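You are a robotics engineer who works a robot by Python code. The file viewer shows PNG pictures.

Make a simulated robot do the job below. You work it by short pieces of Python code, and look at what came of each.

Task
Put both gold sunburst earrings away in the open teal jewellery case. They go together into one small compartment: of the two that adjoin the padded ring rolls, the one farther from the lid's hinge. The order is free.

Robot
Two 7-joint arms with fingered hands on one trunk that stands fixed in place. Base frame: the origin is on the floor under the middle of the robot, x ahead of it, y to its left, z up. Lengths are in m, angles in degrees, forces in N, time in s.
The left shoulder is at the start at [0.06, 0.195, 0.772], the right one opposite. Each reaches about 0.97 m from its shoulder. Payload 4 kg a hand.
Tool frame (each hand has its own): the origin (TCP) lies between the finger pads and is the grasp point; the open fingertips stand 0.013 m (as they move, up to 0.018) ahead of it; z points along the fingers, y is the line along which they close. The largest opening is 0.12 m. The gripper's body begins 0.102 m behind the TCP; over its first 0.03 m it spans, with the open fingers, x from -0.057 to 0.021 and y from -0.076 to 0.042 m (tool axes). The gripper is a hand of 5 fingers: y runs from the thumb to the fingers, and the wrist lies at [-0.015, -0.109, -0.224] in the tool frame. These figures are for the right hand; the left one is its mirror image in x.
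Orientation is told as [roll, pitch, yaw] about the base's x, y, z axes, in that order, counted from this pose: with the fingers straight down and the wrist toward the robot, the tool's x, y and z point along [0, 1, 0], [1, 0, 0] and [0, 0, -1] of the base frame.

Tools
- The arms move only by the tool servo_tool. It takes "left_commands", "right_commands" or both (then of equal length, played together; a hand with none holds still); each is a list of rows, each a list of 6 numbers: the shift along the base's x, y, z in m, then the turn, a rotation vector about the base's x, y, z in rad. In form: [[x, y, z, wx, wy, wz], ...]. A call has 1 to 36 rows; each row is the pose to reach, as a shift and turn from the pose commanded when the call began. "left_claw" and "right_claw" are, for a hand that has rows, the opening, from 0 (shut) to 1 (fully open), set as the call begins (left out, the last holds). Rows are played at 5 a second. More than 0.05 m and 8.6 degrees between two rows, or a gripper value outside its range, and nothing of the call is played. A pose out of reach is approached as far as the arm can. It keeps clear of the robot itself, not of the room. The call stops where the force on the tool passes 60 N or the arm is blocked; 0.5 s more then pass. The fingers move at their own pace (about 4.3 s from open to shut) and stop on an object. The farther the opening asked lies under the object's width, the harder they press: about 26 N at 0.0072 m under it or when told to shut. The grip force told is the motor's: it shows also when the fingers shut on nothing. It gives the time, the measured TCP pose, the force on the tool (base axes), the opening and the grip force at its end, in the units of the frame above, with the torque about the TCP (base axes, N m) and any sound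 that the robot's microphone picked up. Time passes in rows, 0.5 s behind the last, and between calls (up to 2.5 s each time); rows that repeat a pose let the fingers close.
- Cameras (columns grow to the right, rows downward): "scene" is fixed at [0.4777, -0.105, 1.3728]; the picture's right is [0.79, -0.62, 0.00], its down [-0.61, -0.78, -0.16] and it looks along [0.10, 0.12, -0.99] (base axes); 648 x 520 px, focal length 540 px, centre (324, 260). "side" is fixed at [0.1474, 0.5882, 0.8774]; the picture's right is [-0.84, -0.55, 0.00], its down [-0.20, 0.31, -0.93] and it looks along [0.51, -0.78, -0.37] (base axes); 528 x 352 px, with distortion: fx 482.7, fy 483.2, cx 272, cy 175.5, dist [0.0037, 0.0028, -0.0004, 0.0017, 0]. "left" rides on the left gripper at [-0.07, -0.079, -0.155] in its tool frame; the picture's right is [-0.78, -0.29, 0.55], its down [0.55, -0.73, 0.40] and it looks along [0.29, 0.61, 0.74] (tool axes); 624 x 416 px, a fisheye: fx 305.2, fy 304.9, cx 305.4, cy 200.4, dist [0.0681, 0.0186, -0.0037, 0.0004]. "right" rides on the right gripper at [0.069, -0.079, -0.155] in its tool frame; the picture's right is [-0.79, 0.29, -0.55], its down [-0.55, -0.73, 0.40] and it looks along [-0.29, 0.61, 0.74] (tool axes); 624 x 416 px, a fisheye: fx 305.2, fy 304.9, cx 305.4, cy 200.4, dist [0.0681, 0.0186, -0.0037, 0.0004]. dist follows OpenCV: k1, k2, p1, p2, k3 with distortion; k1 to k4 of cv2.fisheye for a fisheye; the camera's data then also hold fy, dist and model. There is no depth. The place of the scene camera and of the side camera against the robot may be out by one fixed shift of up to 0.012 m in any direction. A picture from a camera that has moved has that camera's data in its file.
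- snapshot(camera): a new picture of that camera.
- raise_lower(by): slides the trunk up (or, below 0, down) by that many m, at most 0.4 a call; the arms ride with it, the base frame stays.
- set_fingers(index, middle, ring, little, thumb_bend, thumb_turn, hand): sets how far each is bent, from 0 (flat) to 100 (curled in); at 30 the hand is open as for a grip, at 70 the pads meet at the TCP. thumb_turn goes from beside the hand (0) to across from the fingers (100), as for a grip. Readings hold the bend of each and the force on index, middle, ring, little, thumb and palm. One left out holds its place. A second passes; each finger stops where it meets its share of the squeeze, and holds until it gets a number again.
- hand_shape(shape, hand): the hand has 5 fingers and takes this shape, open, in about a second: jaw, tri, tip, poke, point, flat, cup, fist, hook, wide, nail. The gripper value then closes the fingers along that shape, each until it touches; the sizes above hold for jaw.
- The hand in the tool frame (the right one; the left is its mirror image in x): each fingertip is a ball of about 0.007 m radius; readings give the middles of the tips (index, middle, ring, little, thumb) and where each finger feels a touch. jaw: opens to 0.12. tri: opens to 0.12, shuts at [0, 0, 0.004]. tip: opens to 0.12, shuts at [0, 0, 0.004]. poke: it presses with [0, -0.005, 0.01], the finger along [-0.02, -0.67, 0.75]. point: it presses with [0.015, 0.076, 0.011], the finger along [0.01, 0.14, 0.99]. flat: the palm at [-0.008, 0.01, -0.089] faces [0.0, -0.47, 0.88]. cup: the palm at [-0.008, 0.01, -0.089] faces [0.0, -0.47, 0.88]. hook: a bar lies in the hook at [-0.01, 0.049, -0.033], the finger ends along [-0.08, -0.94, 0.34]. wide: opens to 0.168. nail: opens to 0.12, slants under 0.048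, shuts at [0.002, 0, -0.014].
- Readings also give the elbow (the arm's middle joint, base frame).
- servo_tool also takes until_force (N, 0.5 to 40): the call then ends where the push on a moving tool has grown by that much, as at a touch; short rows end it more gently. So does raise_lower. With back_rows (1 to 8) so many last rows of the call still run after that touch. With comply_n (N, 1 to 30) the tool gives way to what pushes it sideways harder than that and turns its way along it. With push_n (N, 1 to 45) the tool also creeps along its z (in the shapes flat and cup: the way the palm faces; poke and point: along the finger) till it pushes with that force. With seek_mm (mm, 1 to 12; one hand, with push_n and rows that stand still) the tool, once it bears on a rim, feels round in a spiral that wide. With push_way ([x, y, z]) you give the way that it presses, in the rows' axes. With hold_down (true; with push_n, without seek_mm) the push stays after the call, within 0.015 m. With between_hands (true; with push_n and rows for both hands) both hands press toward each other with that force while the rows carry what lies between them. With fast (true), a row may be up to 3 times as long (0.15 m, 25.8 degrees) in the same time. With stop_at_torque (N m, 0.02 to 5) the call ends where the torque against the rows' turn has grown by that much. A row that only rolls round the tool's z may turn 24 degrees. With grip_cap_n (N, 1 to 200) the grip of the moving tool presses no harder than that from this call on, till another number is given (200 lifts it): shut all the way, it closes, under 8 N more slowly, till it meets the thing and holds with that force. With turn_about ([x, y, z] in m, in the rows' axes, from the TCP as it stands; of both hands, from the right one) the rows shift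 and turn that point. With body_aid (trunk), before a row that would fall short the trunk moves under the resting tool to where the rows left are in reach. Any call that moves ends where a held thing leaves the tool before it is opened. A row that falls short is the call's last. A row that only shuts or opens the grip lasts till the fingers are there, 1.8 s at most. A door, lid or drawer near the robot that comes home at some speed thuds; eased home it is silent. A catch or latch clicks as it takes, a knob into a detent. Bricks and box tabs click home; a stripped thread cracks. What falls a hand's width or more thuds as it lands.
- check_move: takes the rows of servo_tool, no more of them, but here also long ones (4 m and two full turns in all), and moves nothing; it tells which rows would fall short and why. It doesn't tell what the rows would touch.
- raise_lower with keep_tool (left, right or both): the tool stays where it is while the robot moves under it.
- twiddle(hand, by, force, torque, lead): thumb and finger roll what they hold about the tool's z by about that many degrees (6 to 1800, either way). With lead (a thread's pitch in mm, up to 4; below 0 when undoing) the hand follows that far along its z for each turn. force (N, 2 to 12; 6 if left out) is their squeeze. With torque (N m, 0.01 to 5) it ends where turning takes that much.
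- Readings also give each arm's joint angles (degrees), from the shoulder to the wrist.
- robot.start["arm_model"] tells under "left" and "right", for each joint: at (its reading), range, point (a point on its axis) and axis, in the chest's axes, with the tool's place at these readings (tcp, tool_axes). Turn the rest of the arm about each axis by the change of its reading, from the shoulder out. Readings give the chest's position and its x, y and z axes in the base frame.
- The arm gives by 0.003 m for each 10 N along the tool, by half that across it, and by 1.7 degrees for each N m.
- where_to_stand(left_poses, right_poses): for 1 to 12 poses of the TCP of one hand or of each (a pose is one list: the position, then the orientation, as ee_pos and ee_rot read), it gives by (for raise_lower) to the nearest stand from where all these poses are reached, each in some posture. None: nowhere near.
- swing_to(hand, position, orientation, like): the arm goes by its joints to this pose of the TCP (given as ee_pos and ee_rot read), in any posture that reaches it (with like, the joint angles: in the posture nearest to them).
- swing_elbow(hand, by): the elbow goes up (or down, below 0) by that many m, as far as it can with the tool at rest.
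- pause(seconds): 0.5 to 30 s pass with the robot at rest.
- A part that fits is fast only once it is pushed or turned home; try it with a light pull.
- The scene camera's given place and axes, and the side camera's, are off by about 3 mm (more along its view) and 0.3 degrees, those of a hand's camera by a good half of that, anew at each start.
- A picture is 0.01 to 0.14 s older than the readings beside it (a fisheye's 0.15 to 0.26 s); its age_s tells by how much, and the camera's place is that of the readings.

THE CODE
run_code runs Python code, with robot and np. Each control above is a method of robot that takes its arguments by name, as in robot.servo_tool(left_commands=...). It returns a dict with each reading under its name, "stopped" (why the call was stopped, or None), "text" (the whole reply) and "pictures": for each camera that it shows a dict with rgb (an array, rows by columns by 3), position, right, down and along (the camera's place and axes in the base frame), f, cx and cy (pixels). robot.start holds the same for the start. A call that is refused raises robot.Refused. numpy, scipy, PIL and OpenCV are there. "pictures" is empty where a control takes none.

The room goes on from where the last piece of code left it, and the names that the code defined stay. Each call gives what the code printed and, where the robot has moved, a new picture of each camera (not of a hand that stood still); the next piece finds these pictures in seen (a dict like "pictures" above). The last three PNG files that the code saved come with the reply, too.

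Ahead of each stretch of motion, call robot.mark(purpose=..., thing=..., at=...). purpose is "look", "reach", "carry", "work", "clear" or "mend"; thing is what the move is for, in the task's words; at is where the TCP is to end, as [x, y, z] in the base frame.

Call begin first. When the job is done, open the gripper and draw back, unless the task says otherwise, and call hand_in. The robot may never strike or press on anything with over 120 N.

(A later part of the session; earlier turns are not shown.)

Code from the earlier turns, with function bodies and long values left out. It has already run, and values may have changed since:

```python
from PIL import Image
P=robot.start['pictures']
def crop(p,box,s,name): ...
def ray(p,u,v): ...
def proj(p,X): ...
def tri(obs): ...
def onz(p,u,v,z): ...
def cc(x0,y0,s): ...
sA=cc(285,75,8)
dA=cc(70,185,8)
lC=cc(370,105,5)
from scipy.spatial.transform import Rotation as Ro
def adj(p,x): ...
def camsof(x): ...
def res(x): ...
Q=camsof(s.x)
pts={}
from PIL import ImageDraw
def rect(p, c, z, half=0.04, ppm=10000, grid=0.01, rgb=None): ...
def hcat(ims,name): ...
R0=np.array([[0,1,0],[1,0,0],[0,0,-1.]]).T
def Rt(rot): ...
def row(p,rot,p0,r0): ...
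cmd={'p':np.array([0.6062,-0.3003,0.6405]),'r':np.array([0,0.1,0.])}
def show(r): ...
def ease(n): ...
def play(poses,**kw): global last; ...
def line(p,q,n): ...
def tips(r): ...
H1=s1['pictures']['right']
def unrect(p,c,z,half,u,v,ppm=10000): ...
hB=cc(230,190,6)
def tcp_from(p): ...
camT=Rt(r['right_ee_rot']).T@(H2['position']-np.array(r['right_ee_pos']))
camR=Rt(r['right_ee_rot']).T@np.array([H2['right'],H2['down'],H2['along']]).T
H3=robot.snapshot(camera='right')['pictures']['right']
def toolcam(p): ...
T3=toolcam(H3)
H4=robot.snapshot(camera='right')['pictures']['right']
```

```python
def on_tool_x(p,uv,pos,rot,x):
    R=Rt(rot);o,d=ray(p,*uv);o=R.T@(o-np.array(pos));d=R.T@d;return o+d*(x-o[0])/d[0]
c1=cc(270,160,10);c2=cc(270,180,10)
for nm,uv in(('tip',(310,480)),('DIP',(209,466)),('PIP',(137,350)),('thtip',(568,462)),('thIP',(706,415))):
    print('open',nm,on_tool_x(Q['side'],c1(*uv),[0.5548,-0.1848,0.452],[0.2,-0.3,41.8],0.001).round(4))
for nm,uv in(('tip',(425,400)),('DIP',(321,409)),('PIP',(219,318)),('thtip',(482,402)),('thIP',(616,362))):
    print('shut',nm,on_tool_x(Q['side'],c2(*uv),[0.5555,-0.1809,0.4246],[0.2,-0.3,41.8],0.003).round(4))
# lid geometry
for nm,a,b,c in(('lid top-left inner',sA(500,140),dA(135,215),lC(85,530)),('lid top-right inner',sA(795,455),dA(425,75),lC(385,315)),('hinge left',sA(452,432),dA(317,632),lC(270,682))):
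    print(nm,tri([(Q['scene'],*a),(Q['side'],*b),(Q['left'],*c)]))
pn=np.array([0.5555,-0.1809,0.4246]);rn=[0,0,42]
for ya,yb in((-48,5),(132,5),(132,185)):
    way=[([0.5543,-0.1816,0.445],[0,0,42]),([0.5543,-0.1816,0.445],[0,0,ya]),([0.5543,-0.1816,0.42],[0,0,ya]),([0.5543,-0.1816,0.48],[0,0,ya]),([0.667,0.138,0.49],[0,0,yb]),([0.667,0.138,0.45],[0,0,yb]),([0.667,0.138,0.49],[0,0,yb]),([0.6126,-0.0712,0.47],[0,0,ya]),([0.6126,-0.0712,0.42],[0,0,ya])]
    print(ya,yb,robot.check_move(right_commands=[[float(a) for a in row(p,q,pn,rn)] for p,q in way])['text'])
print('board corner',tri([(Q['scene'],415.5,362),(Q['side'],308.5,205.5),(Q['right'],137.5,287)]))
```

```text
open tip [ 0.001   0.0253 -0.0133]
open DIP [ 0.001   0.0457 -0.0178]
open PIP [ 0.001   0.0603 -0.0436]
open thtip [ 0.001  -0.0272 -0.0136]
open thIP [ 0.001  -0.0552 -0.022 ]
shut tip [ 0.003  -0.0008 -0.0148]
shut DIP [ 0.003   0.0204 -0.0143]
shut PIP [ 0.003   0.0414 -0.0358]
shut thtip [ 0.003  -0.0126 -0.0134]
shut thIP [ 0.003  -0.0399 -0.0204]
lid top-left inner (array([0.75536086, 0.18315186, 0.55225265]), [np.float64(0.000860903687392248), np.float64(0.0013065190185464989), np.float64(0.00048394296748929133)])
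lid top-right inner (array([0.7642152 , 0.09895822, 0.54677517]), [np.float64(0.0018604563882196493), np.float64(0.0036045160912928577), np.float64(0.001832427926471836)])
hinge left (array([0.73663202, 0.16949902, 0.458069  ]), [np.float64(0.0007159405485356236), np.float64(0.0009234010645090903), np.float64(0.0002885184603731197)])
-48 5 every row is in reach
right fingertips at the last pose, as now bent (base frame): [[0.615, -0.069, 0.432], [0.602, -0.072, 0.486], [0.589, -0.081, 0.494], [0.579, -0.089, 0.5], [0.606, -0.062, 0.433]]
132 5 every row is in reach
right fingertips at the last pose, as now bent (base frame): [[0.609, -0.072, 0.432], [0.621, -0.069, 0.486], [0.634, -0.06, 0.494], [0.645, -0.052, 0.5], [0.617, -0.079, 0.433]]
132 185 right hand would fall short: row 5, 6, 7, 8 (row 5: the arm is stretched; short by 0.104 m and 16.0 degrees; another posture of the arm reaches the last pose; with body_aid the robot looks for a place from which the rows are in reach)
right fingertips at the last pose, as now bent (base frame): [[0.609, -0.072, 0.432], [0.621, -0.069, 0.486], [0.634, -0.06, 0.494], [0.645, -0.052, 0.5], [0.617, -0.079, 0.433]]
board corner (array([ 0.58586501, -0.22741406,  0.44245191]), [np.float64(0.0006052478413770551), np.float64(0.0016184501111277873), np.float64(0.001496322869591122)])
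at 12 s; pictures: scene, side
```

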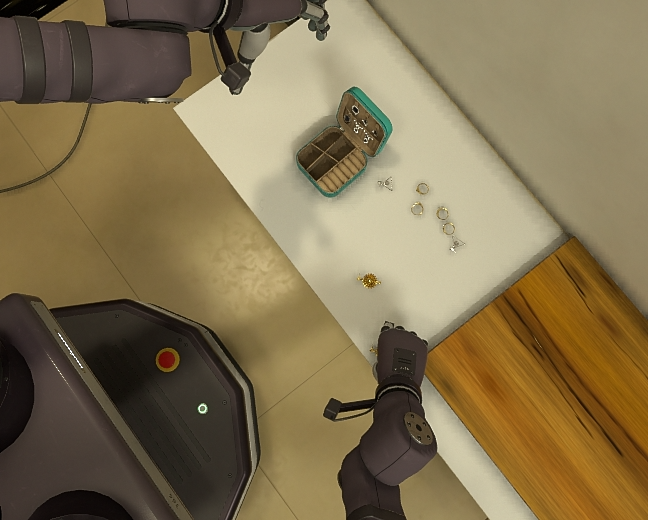

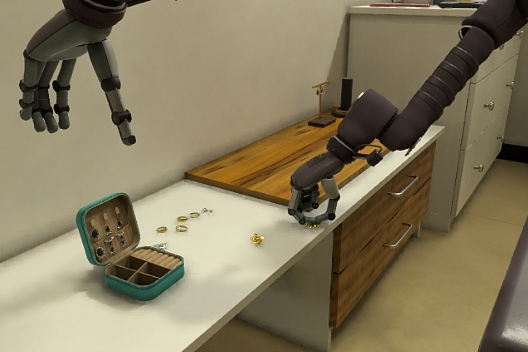

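```python
cmd['p']=np.array([0.5556,-0.1809,0.4243]);cmd['r']=np.array([0,0,42.])
robot.mark(purpose='mend',thing='gold sunburst earring',at=[0.570,-0.1948,0.4215])
b=cmd['p'].copy();d=np.array([0.0140,-0.0140,0])
poses=[(b+d*t+[0,0,z],cmd['r']) for t,z in((0,0.005),(0.15,0.008),(0.5,0.009),(0.85,0.007),(1,0.004),(1,0.0025))]
r=play(poses,right_claw=0.016/0.12)
H5=robot.snapshot(camera='right')['pictures']['right'];print(tcp_from(H5))
crop(H5,(240,215,350,325),9,'a.png')
```

```text
stopped: None t 13.1
  right_ee_pos [0.5689, -0.1935, 0.4257]
  right_ee_rot [0.2, -0.2, 41.8]
  right_contact_force [0.3, -0.2, -0.5]
  right_wrist_torque [0.03, 0.01, -0.01]
  right_grip_width 0.016
  right_gripper_force 0.0
  right_shape nail
  right_bend [72.0, 93.0, 95.0, 96.0, 53.0, 100.0]
  right_finger forces [0.1, 0.0, 0.0, 0.0, 0.0, 0.0]
  right_fingertips [[0.0006, 0.0151, -0.0131], [-0.008, -0.0076, -0.0561], [-0.0248, -0.01, -0.066], [-0.037, -0.0104, -0.0736], [0.0022, -0.0146, -0.0146]]
  right_joint angles [49.3, 52.8, 33.2, 119.4, -140.1, 10.1, 60.3]
  right_elbow [0.2735, -0.459, 0.8742]
["right joints allow a turn about the tool's z of: [140.0, -290.0]"]
(array([ 0.56988165, -0.19567918,  0.42642639]), array([ 0.10039151, -0.30648519, 41.74731577]))
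at 13 s; pictures: scene, right, side, a.png
```

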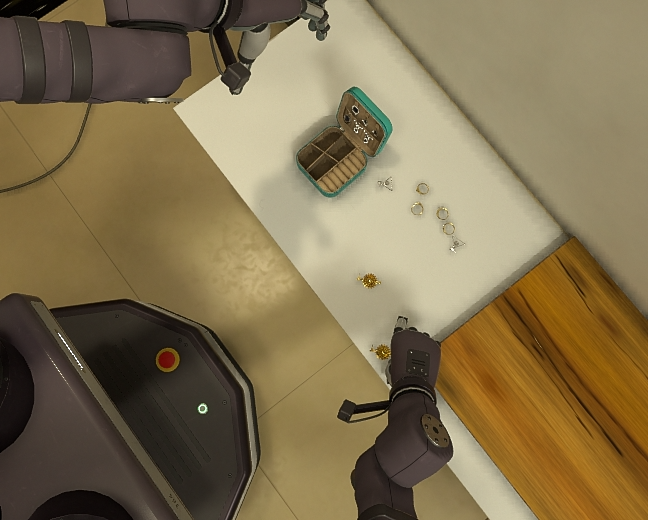

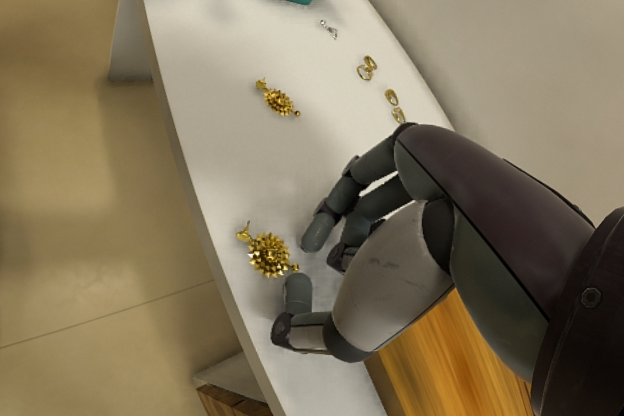

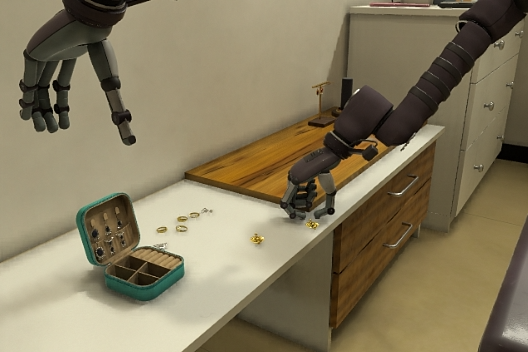

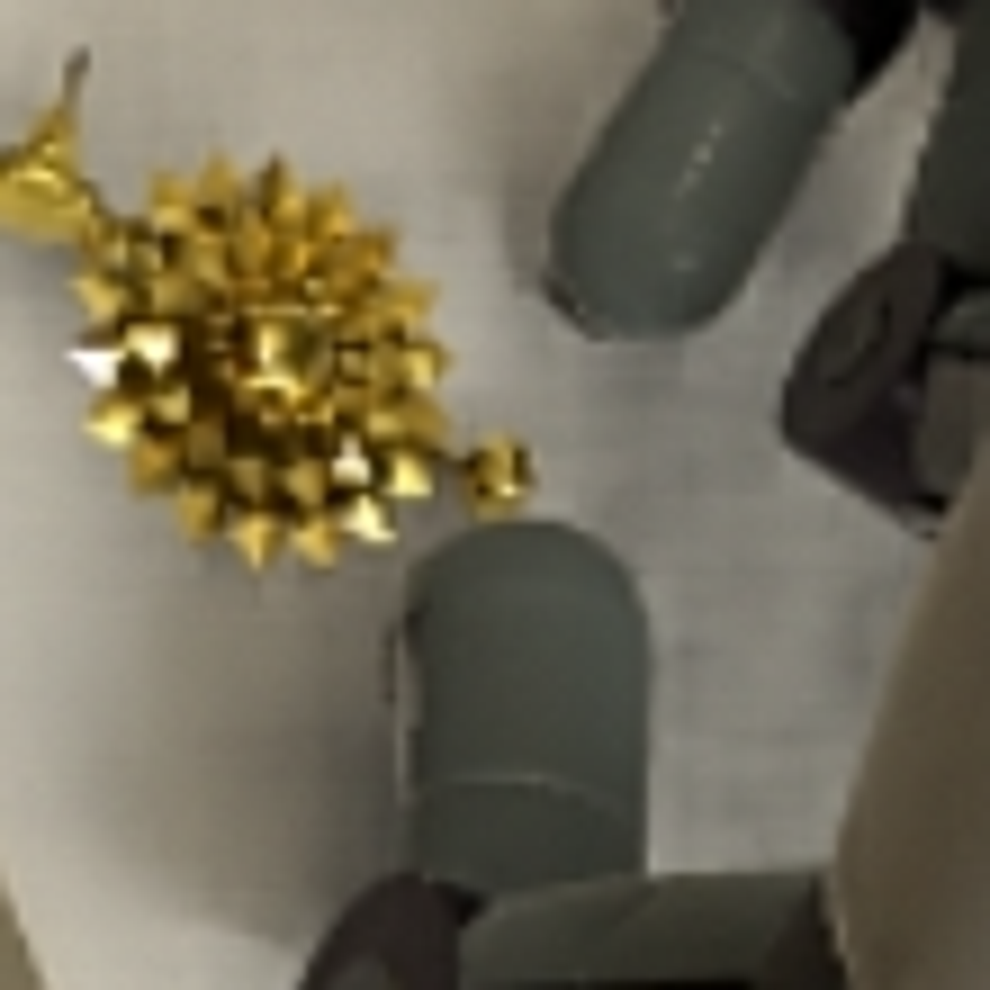

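```python
hC=cc(240,215,9);T=toolcam(H5)
def intool(H,X):
    p,q=tcp_from(H);return Rt(q).T@(np.array(X)-p)
B=onz(H5,*hC(498,476),0.4306);print(B.round(4),intool(H5,B).round(4))
D=onz(H5,*hC(260,362),0.4295);print(D.round(4),intool(H5,D).round(4))
print(tri([(H5,*hC(498,476)),(H4,*hB(562,535))]))
im=Image.fromarray(H5['rgb']).crop((240,215,350,325)).resize((990,990),Image.BICUBIC);dr=ImageDraw.Draw(im)
for t,rr in zip(np.array(r['right_fingertips'])[[0,4]],(0.0067,0.0077)):
    u,v=(proj(T,t)[0]+.5-[240,215])*9;rad=rr/np.linalg.norm(t-camT)*305*9
    dr.ellipse([u-rad,v-rad,u+rad,v+rad],outline=(255,0,0))
im.save('a.png')
```

```text
[ 0.567  -0.1952  0.4306] [ 0.0023 -0.0018 -0.0042]
[ 0.5541 -0.1827  0.4295] [ 0.0202 -0.0031 -0.0031]
(array([ 0.57168115, -0.194592  ,  0.42469984]), [np.float64(0.0007502800608984654), np.float64(0.0007502800608983732)])
at 13 s; pictures: a.png
```

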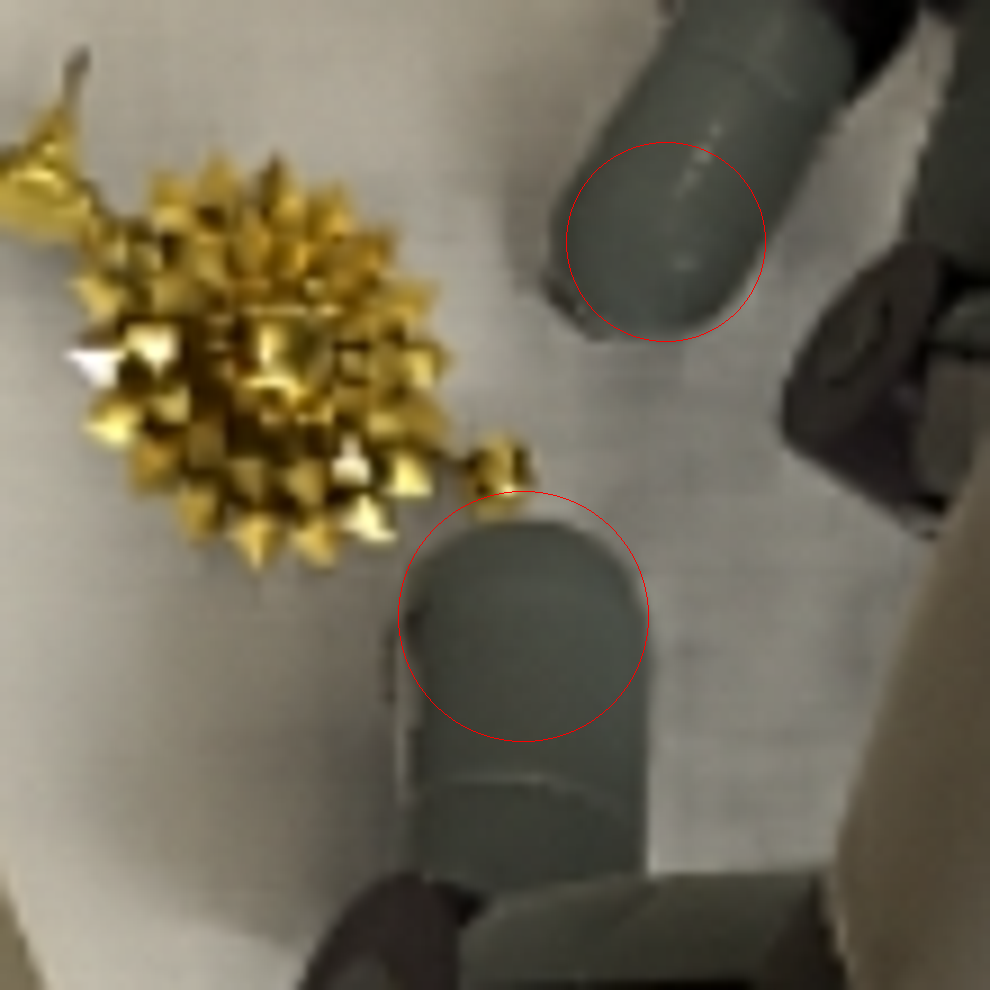

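```python
hcat([Image.fromarray(H['rgb']).crop((362,335,402,370)).resize((640,560),Image.BICUBIC) for H in (P['scene'],seen['scene'])],'c.png')
tp=cmd['p']+Rt(cmd['r'])@np.array([0,-0.001,0.001])
r=play([(tp,cmd['r'])]*6,push_n=3)
if r['right_contact_force'][2]>1.5:
    r=play([(cmd['p'],cmd['r'])]*4,push_n=3,grip_cap_n=5,right_claw=0.0)
H6=robot.snapshot(camera='right')['pictures']['right'];print(tcp_from(H6))
crop(H6,(235,210,345,320),9,'a.png')
crop(robot.snapshot(camera='side')['pictures']['side'],(270,180,360,250),10,'b.png')
```

```text
stopped: None t 14.6
  right_ee_pos [0.5682, -0.1944, 0.4211]
  right_ee_rot [0.2, -0.3, 41.8]
  right_contact_force [0.1, -0.7, 5.5]
  right_mean force [0.11, -0.11, 0.96]
  right_wrist_torque [0.06, 0.01, 0.03]
  right_grip_width 0.0166
  right_gripper_force 0.0
  right_shape nail
  right_bend [72.0, 93.0, 95.0, 96.0, 53.0, 100.0]
  right_finger forces [3.3, 0.0, 0.0, 0.1, 1.8, 0.1]
  right_fingertips [[0.0018, 0.0144, -0.0141], [-0.008, -0.0076, -0.0561], [-0.0248, -0.01, -0.066], [-0.037, -0.0104, -0.0736], [0.0025, -0.0164, -0.015]]
  right_touch [[0.005, 0.015, -0.0066], None, None, None, [-0.0004, -0.0133, -0.0073]]
  right_joint angles [50.0, 54.1, 33.5, 119.0, -140.8, 10.6, 59.9]
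  right_elbow [0.2723, -0.462, 0.8676]
["right joints allow a turn about the tool's z of: [140.0, -290.0]"]
stopped: None t 16.6
  right_ee_pos [0.5694, -0.1939, 0.4196]
  right_ee_rot [0.2, -0.3, 41.8]
  right_contact_force [0.0, 0.4, 2.9]
  right_mean force [-0.33, -0.14, 2.77]
  right_wrist_torque [0.0, 0.0, 0.02]
  right_grip_width 0.0015
  right_gripper_force 4.7
  right_shape nail
  right_bend [75.0, 99.0, 100.0, 100.0, 53.0, 100.0]
  right_finger forces [4.9, 0.0, 0.0, 0.0, 4.3, 0.1]
  right_fingertips [[0.0026, 0.0057, -0.0142], [-0.0078, -0.0077, -0.0673], [-0.0238, -0.0081, -0.0765], [-0.0375, -0.0093, -0.0822], [0.0025, -0.011, -0.015]]
  right_touch [[0.0032, 0.0015, -0.0094], None, None, None, [0.0031, -0.0047, -0.0112]]
  right_joint angles [50.0, 54.0, 33.5, 119.1, -140.7, 10.5, 59.9]
  right_elbow [0.2722, -0.4629, 0.8655]
["right joints allow a turn about the tool's z of: [140.0, -290.0]"]
(array([ 0.56872217, -0.1960487 ,  0.42075968]), array([ 0.13454988, -0.35809093, 41.8375596 ]))
at 17 s; pictures: scene, right, side, c.png, a.png, b.png
```

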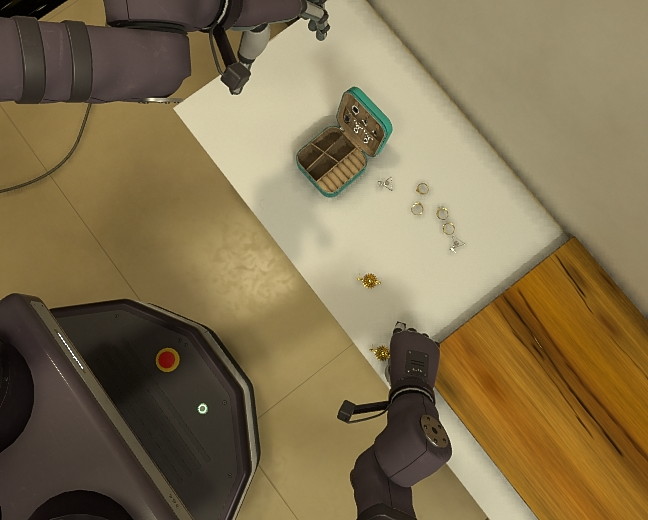

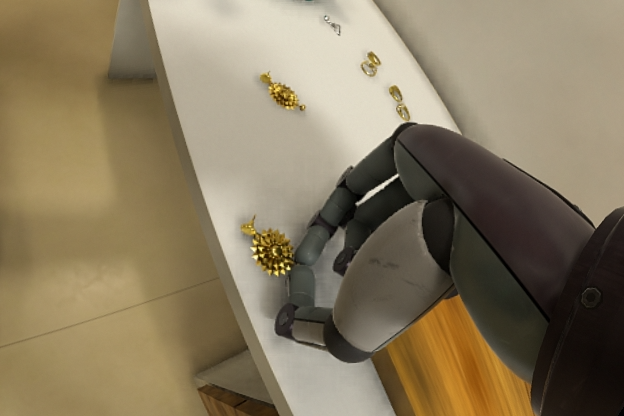

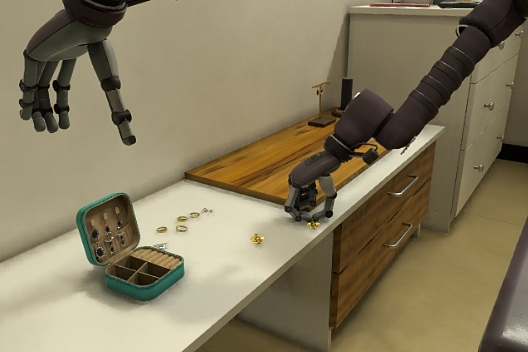

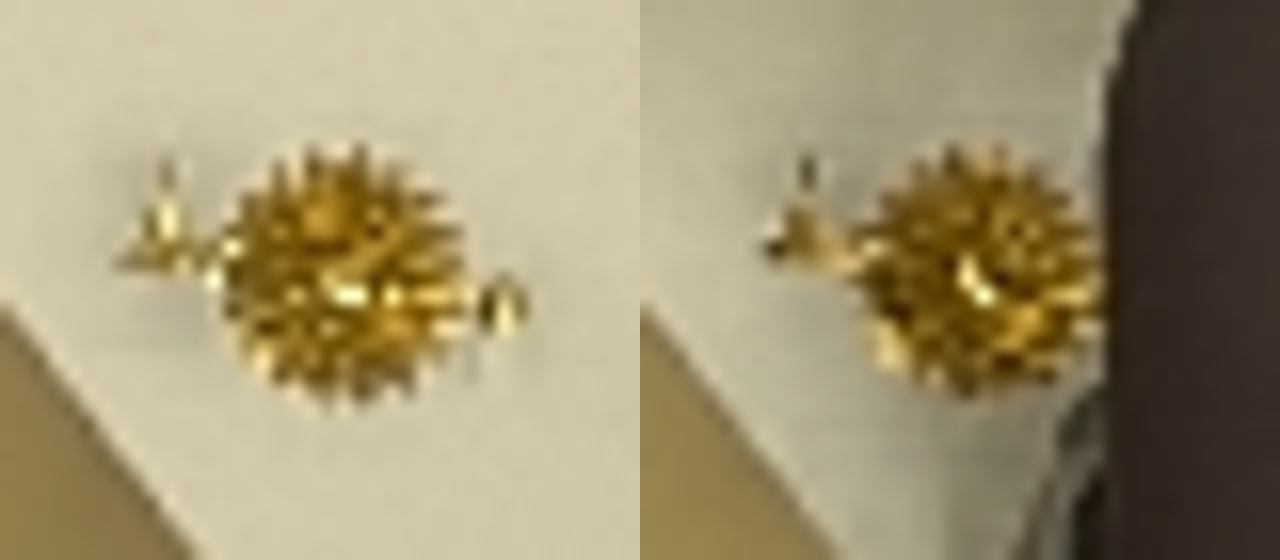

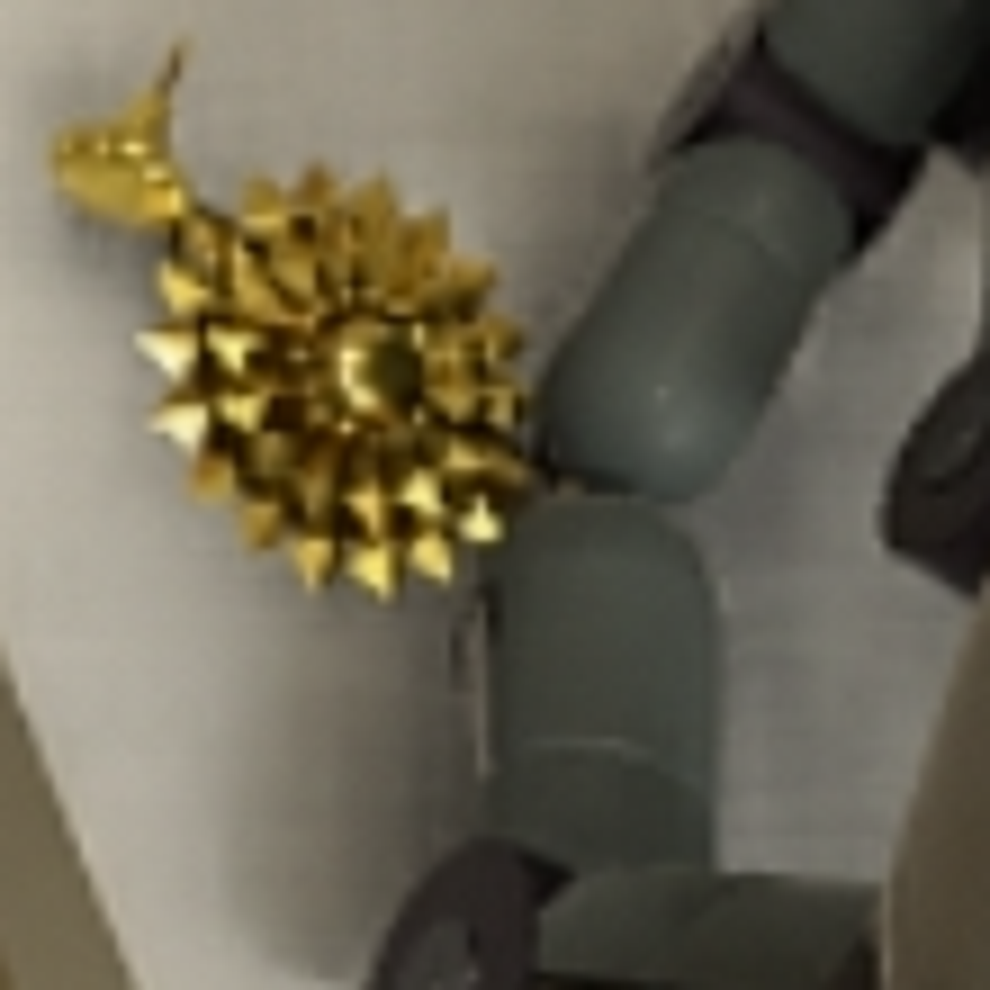

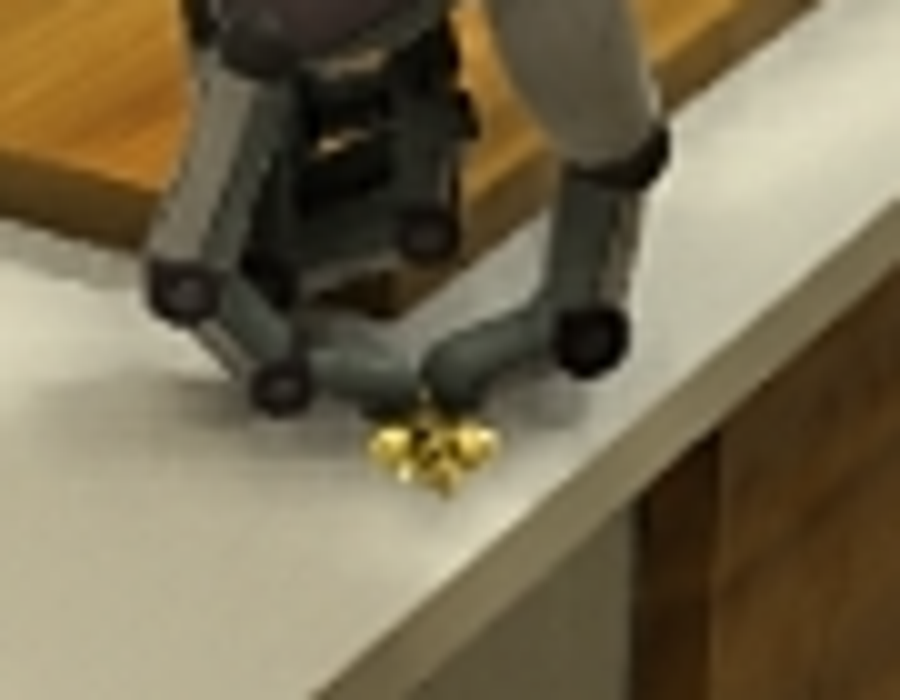

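```python
cmd['p']=np.array([0.5688,-0.1950,0.4205])
robot.mark(purpose='carry',thing='gold sunburst earring',at=[0.685,0.142,0.452])
b=cmd['p'].copy()
r=play([(b+[0,0,z],cmd['r']) for z in(0.004,0.011,0.019,0.027,0.033)])
H7=robot.snapshot(camera='right')['pictures']['right'];print(tcp_from(H7))
S7=robot.snapshot(camera='side')['pictures']['side']
crop(H7,(235,210,345,320),9,'a.png')
crop(S7,(270,170,360,240),10,'b.png')
```

```text
stopped: None t 18.2
  right_ee_pos [0.5684, -0.194, 0.4533]
  right_ee_rot [0.2, -0.2, 41.7]
  right_contact_force [-0.8, 0.5, -0.5]
  right_wrist_torque [0.02, 0.01, -0.01]
  right_grip_width 0.0003
  right_gripper_force 3.2
  right_shape nail
  right_bend [75.0, 98.0, 99.0, 100.0, 53.0, 100.0]
  right_finger forces [1.5, 0.0, 0.0, 0.0, 2.2, 0.0]
  right_fingertips [[0.0022, 0.0052, -0.0126], [-0.0085, -0.0058, -0.065], [-0.0241, -0.0087, -0.0735], [-0.0374, -0.0092, -0.0806], [0.0006, -0.0105, -0.0151]]
  right_touch [[0.0028, -0.0001, -0.0078], None, None, None, [0.0018, -0.0058, -0.0077]]
  right_joint angles [47.9, 48.0, 33.0, 121.4, -136.4, 8.3, 60.0]
  right_elbow [0.2635, -0.4518, 0.9035]
["right joints allow a turn about the tool's z of: [140.0, -290.0]"]
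(array([ 0.56719604, -0.19485944,  0.45277969]), array([ 0.10204483, -0.26327904, 41.68726667]))
at 18 s; pictures: scene, right, side, a.png, b.png
```

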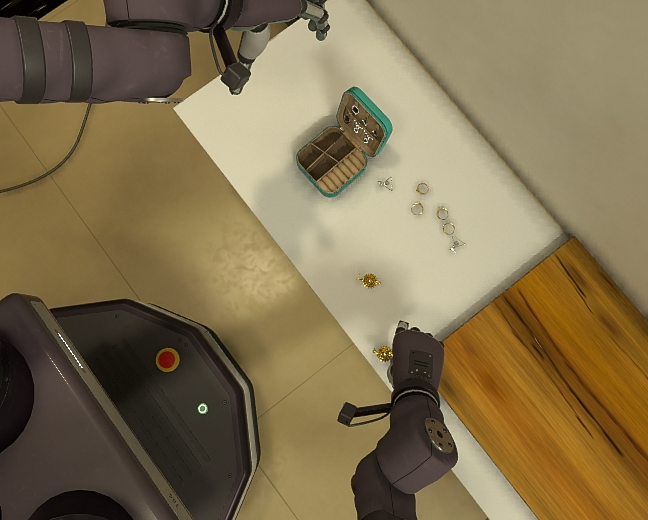

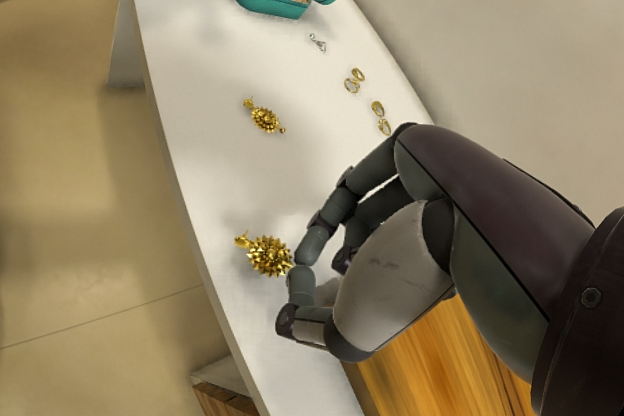

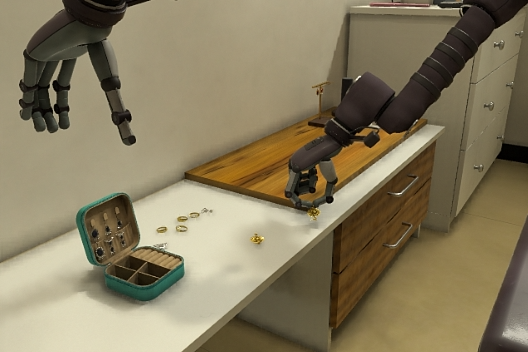

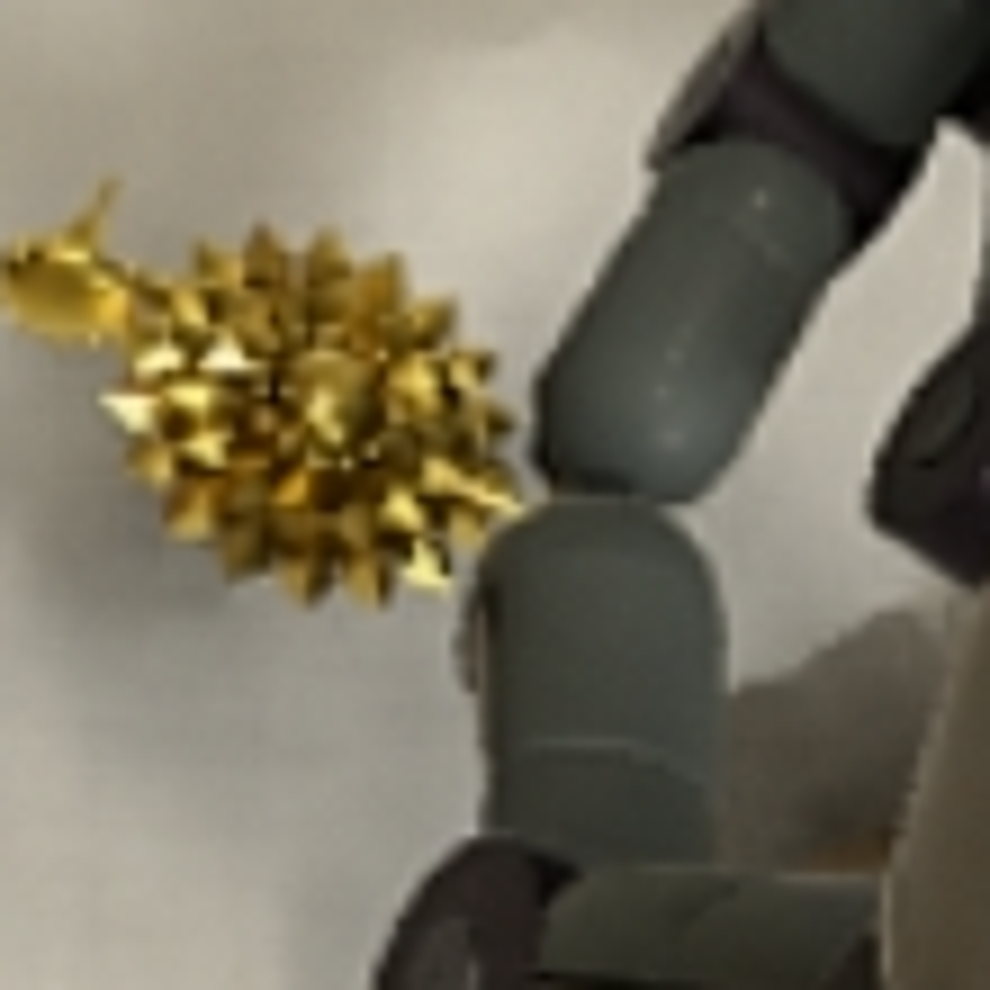

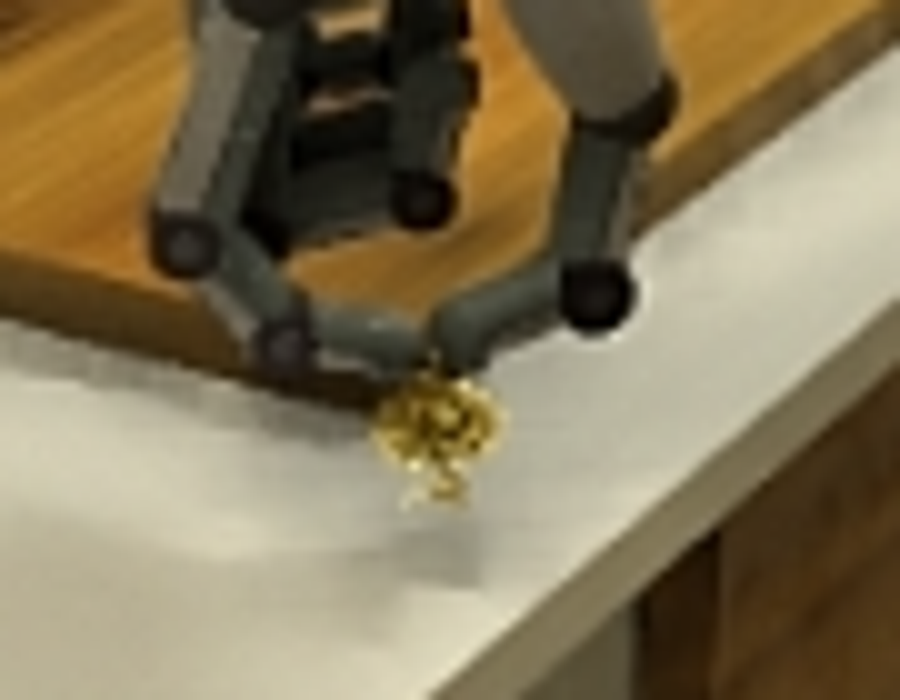

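```python
hD=cc(235,210,9);c3=cc(270,170,10)
def on_sphere(T,uv,c,R):
    o,d=ray(T,*uv);b=d@(c-o);q=b*b-((c-o)@(c-o)-R*R)
    q=np.sqrt(max(q,0));return (o+d*(b-q)).round(4),(o+d*(b+q)).round(4)
bead=np.array([0.0025,-0.003,-0.0078])
print('disc',on_sphere(T,hD(312,418),bead,0.0177),'stud',on_sphere(T,hD(68,285),bead,0.037))
for nm,a,b_ in(('disc',(312,418),(438,422)),('stud',(68,285),(448,487)),('post',(115,177),(405,498))):
    X,e=tri([(H7,*hD(*a)),(Q['side'],*c3(*b_))]);print(nm,X.round(4),np.round(e,4),intool(H7,X).round(4))
for nm,a,b_ in(('idx',(640,405),(400,348)),('th',(600,620),(462,335))):
    X,e=tri([(H7,*hD(*a)),(Q['side'],*c3(*b_))]);print(nm,X.round(4),np.round(e,4),intool(H7,X).round(4))
hcat([Image.fromarray(H['rgb']).crop((225,215,315,295)).resize((720,640),Image.BICUBIC) for H in (H7,robot.snapshot(camera='right')['pictures']['right'])],'a.png')
```

```text
disc (array([ 0.0197, -0.0039, -0.0038]), array([ 0.0186, -0.0023, -0.0006])) stud (array([ 0.0391, -0.008 , -0.01  ]), array([0.0349, 0.0017, 0.0095]))
disc [ 0.5521 -0.1826  0.4554] [0.0002 0.0002] [ 0.0192 -0.0031 -0.0026]
stud [ 0.5422 -0.1687  0.4496] [0.0001 0.0001] [ 0.0362 -0.0013  0.0033]
post [ 0.5486 -0.1625  0.4483] [0.0003 0.0003] [0.0365 0.0076 0.0046]
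idx [ 0.5666 -0.1902  0.4662] [0.0015 0.0015] [ 0.0039  0.0027 -0.0134]
th [ 0.558  -0.2016  0.4662] [0.0007 0.0007] [ 0.0011 -0.0113 -0.0134]
at 18 s; pictures: a.png
```

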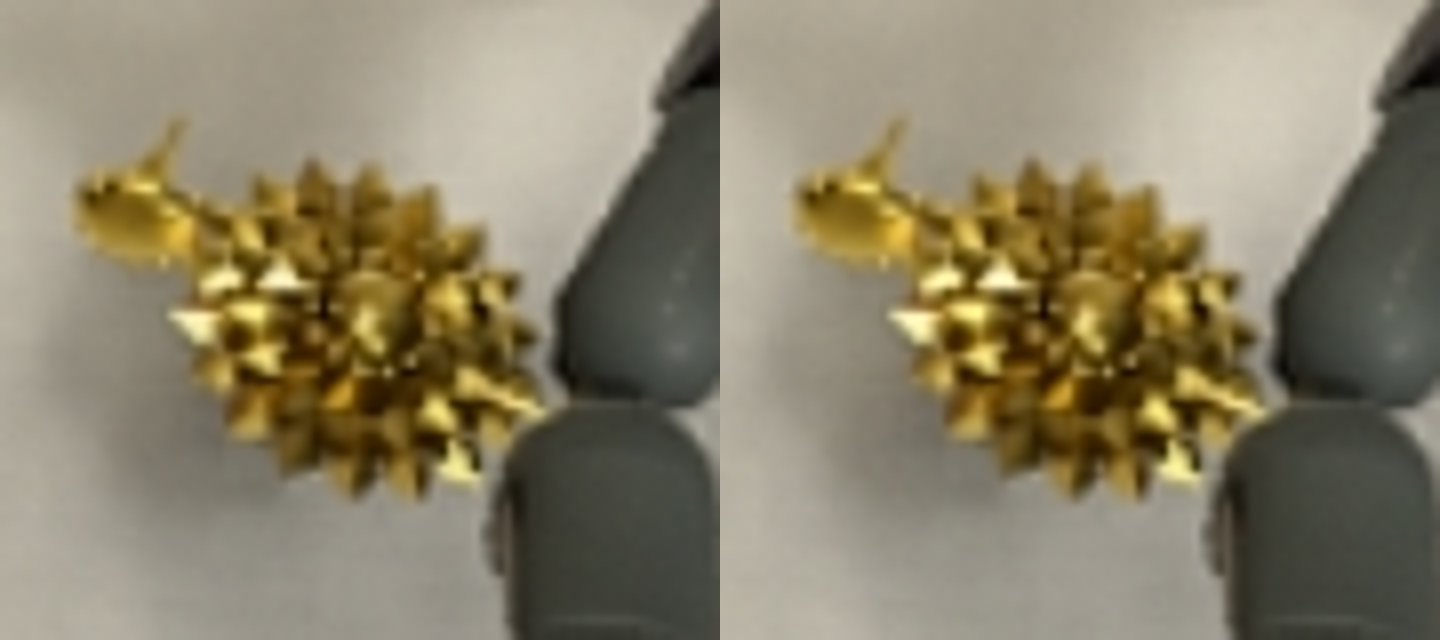

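```python
def eul(R): return Ro.from_matrix(R@R0.T).as_euler('xyz',degrees=True)
def place_rot(axis_t,a,b,heading=185.5):
    R=R0@Ro.from_euler('x',a,degrees=True).as_matrix()@Ro.from_euler('y',-b,degrees=True).as_matrix()
    v=R@axis_t;R=Ro.from_euler('z',heading-np.degrees(np.arctan2(v[1],v[0])),degrees=True).as_matrix()@R
    return R
e_b=np.array([0.002,-0.003,-0.008]);e_d=np.array([0.019,-0.0026,-0.002]);e_s=np.array([0.0362,-0.0012,0.004])
Rp=place_rot(e_s-e_b,10,8);rp=eul(Rp);print(rp,Rp@(e_s-e_b))
ph=np.array([0.667,0.138,0.494])-Rp@e_d;print(ph,ph+Rp@e_b,ph+Rp@e_s)
n=20;poses=[]
for t in ease(n):
    p=cmd['p']+(ph-cmd['p'])*t;p[2]=cmd['p'][2]+(ph[2]-cmd['p'][2])*(1-(1-t)**2)
    poses.append((p,cmd['r']+(rp-cmd['r'])*t))
c=robot.check_move(right_commands=[[float(a) for a in row(p,q,cmd['p'],cmd['r'])] for p,q in poses+[(ph-[0,0,0.04],rp)]])['text'];print(c)
if c.startswith('every'):
    robot.mark(purpose='carry',thing='gold sunburst earring',at=[float(a) for a in (ph-[0,0,0.038]).round(4)])
    r=play(poses)
    H8=robot.snapshot(camera='right')['pictures']['right'];print(tcp_from(H8))
    S8=robot.snapshot(camera='side')['pictures']['side'];L8=robot.snapshot(camera='left')['pictures']['left']
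    crop(H8,(190,180,350,330),7,'a.png')
    crop(S8,(80,195,200,305),9,'b.png')
    crop(L8,(400,200,530,320),8,'c.png')
```

```text
[-8.         10.         93.51241584] [-0.03206816 -0.00308781 -0.01670266]
[0.68589364 0.14184049 0.49420218] [0.68290522 0.14002691 0.5022508 ] [0.65083706 0.13693909 0.48554814]
every row is in reach
right fingertips at the last pose, as now bent (base frame): [[0.68, 0.149, 0.464], [0.684, 0.148, 0.518], [0.698, 0.147, 0.529], [0.71, 0.15, 0.537], [0.682, 0.134, 0.469]]
stopped: None t 22.6
  right_ee_pos [0.6848, 0.1411, 0.4909]
  right_ee_rot [-7.8, 9.8, 93.3]
  right_contact_force [0.4, 0.2, 0.6]
  right_wrist_torque [0.01, -0.01, 0.02]
  right_grip_width 0.0002
  right_gripper_force 2.7
  right_shape nail
  right_bend [75.0, 97.0, 99.0, 100.0, 54.0, 100.0]
  right_finger forces [2.3, 0.1, 0.0, 0.0, 2.7, 0.0]
  right_fingertips [[0.0036, 0.0048, -0.0136], [-0.008, -0.0065, -0.0643], [-0.0241, -0.0087, -0.0735], [-0.0374, -0.0092, -0.0806], [0.0002, -0.011, -0.014]]
  right_touch [[0.002, -0.0004, -0.0073], None, None, None, [0.0021, -0.0052, -0.0086]]
  right_joint angles [-27.9, 73.6, -23.1, 61.7, -139.9, -45.5, 76.5]
  right_elbow [0.373, -0.0793, 0.8831]
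["right joints allow a turn about the tool's z of: [110.0, -20.0]"]
(array([0.68441263, 0.14323883, 0.49288868]), array([-7.64256672,  9.74321214, 93.39109442]))
at 23 s; pictures: scene, right, side, a.png, b.png, c.png
```

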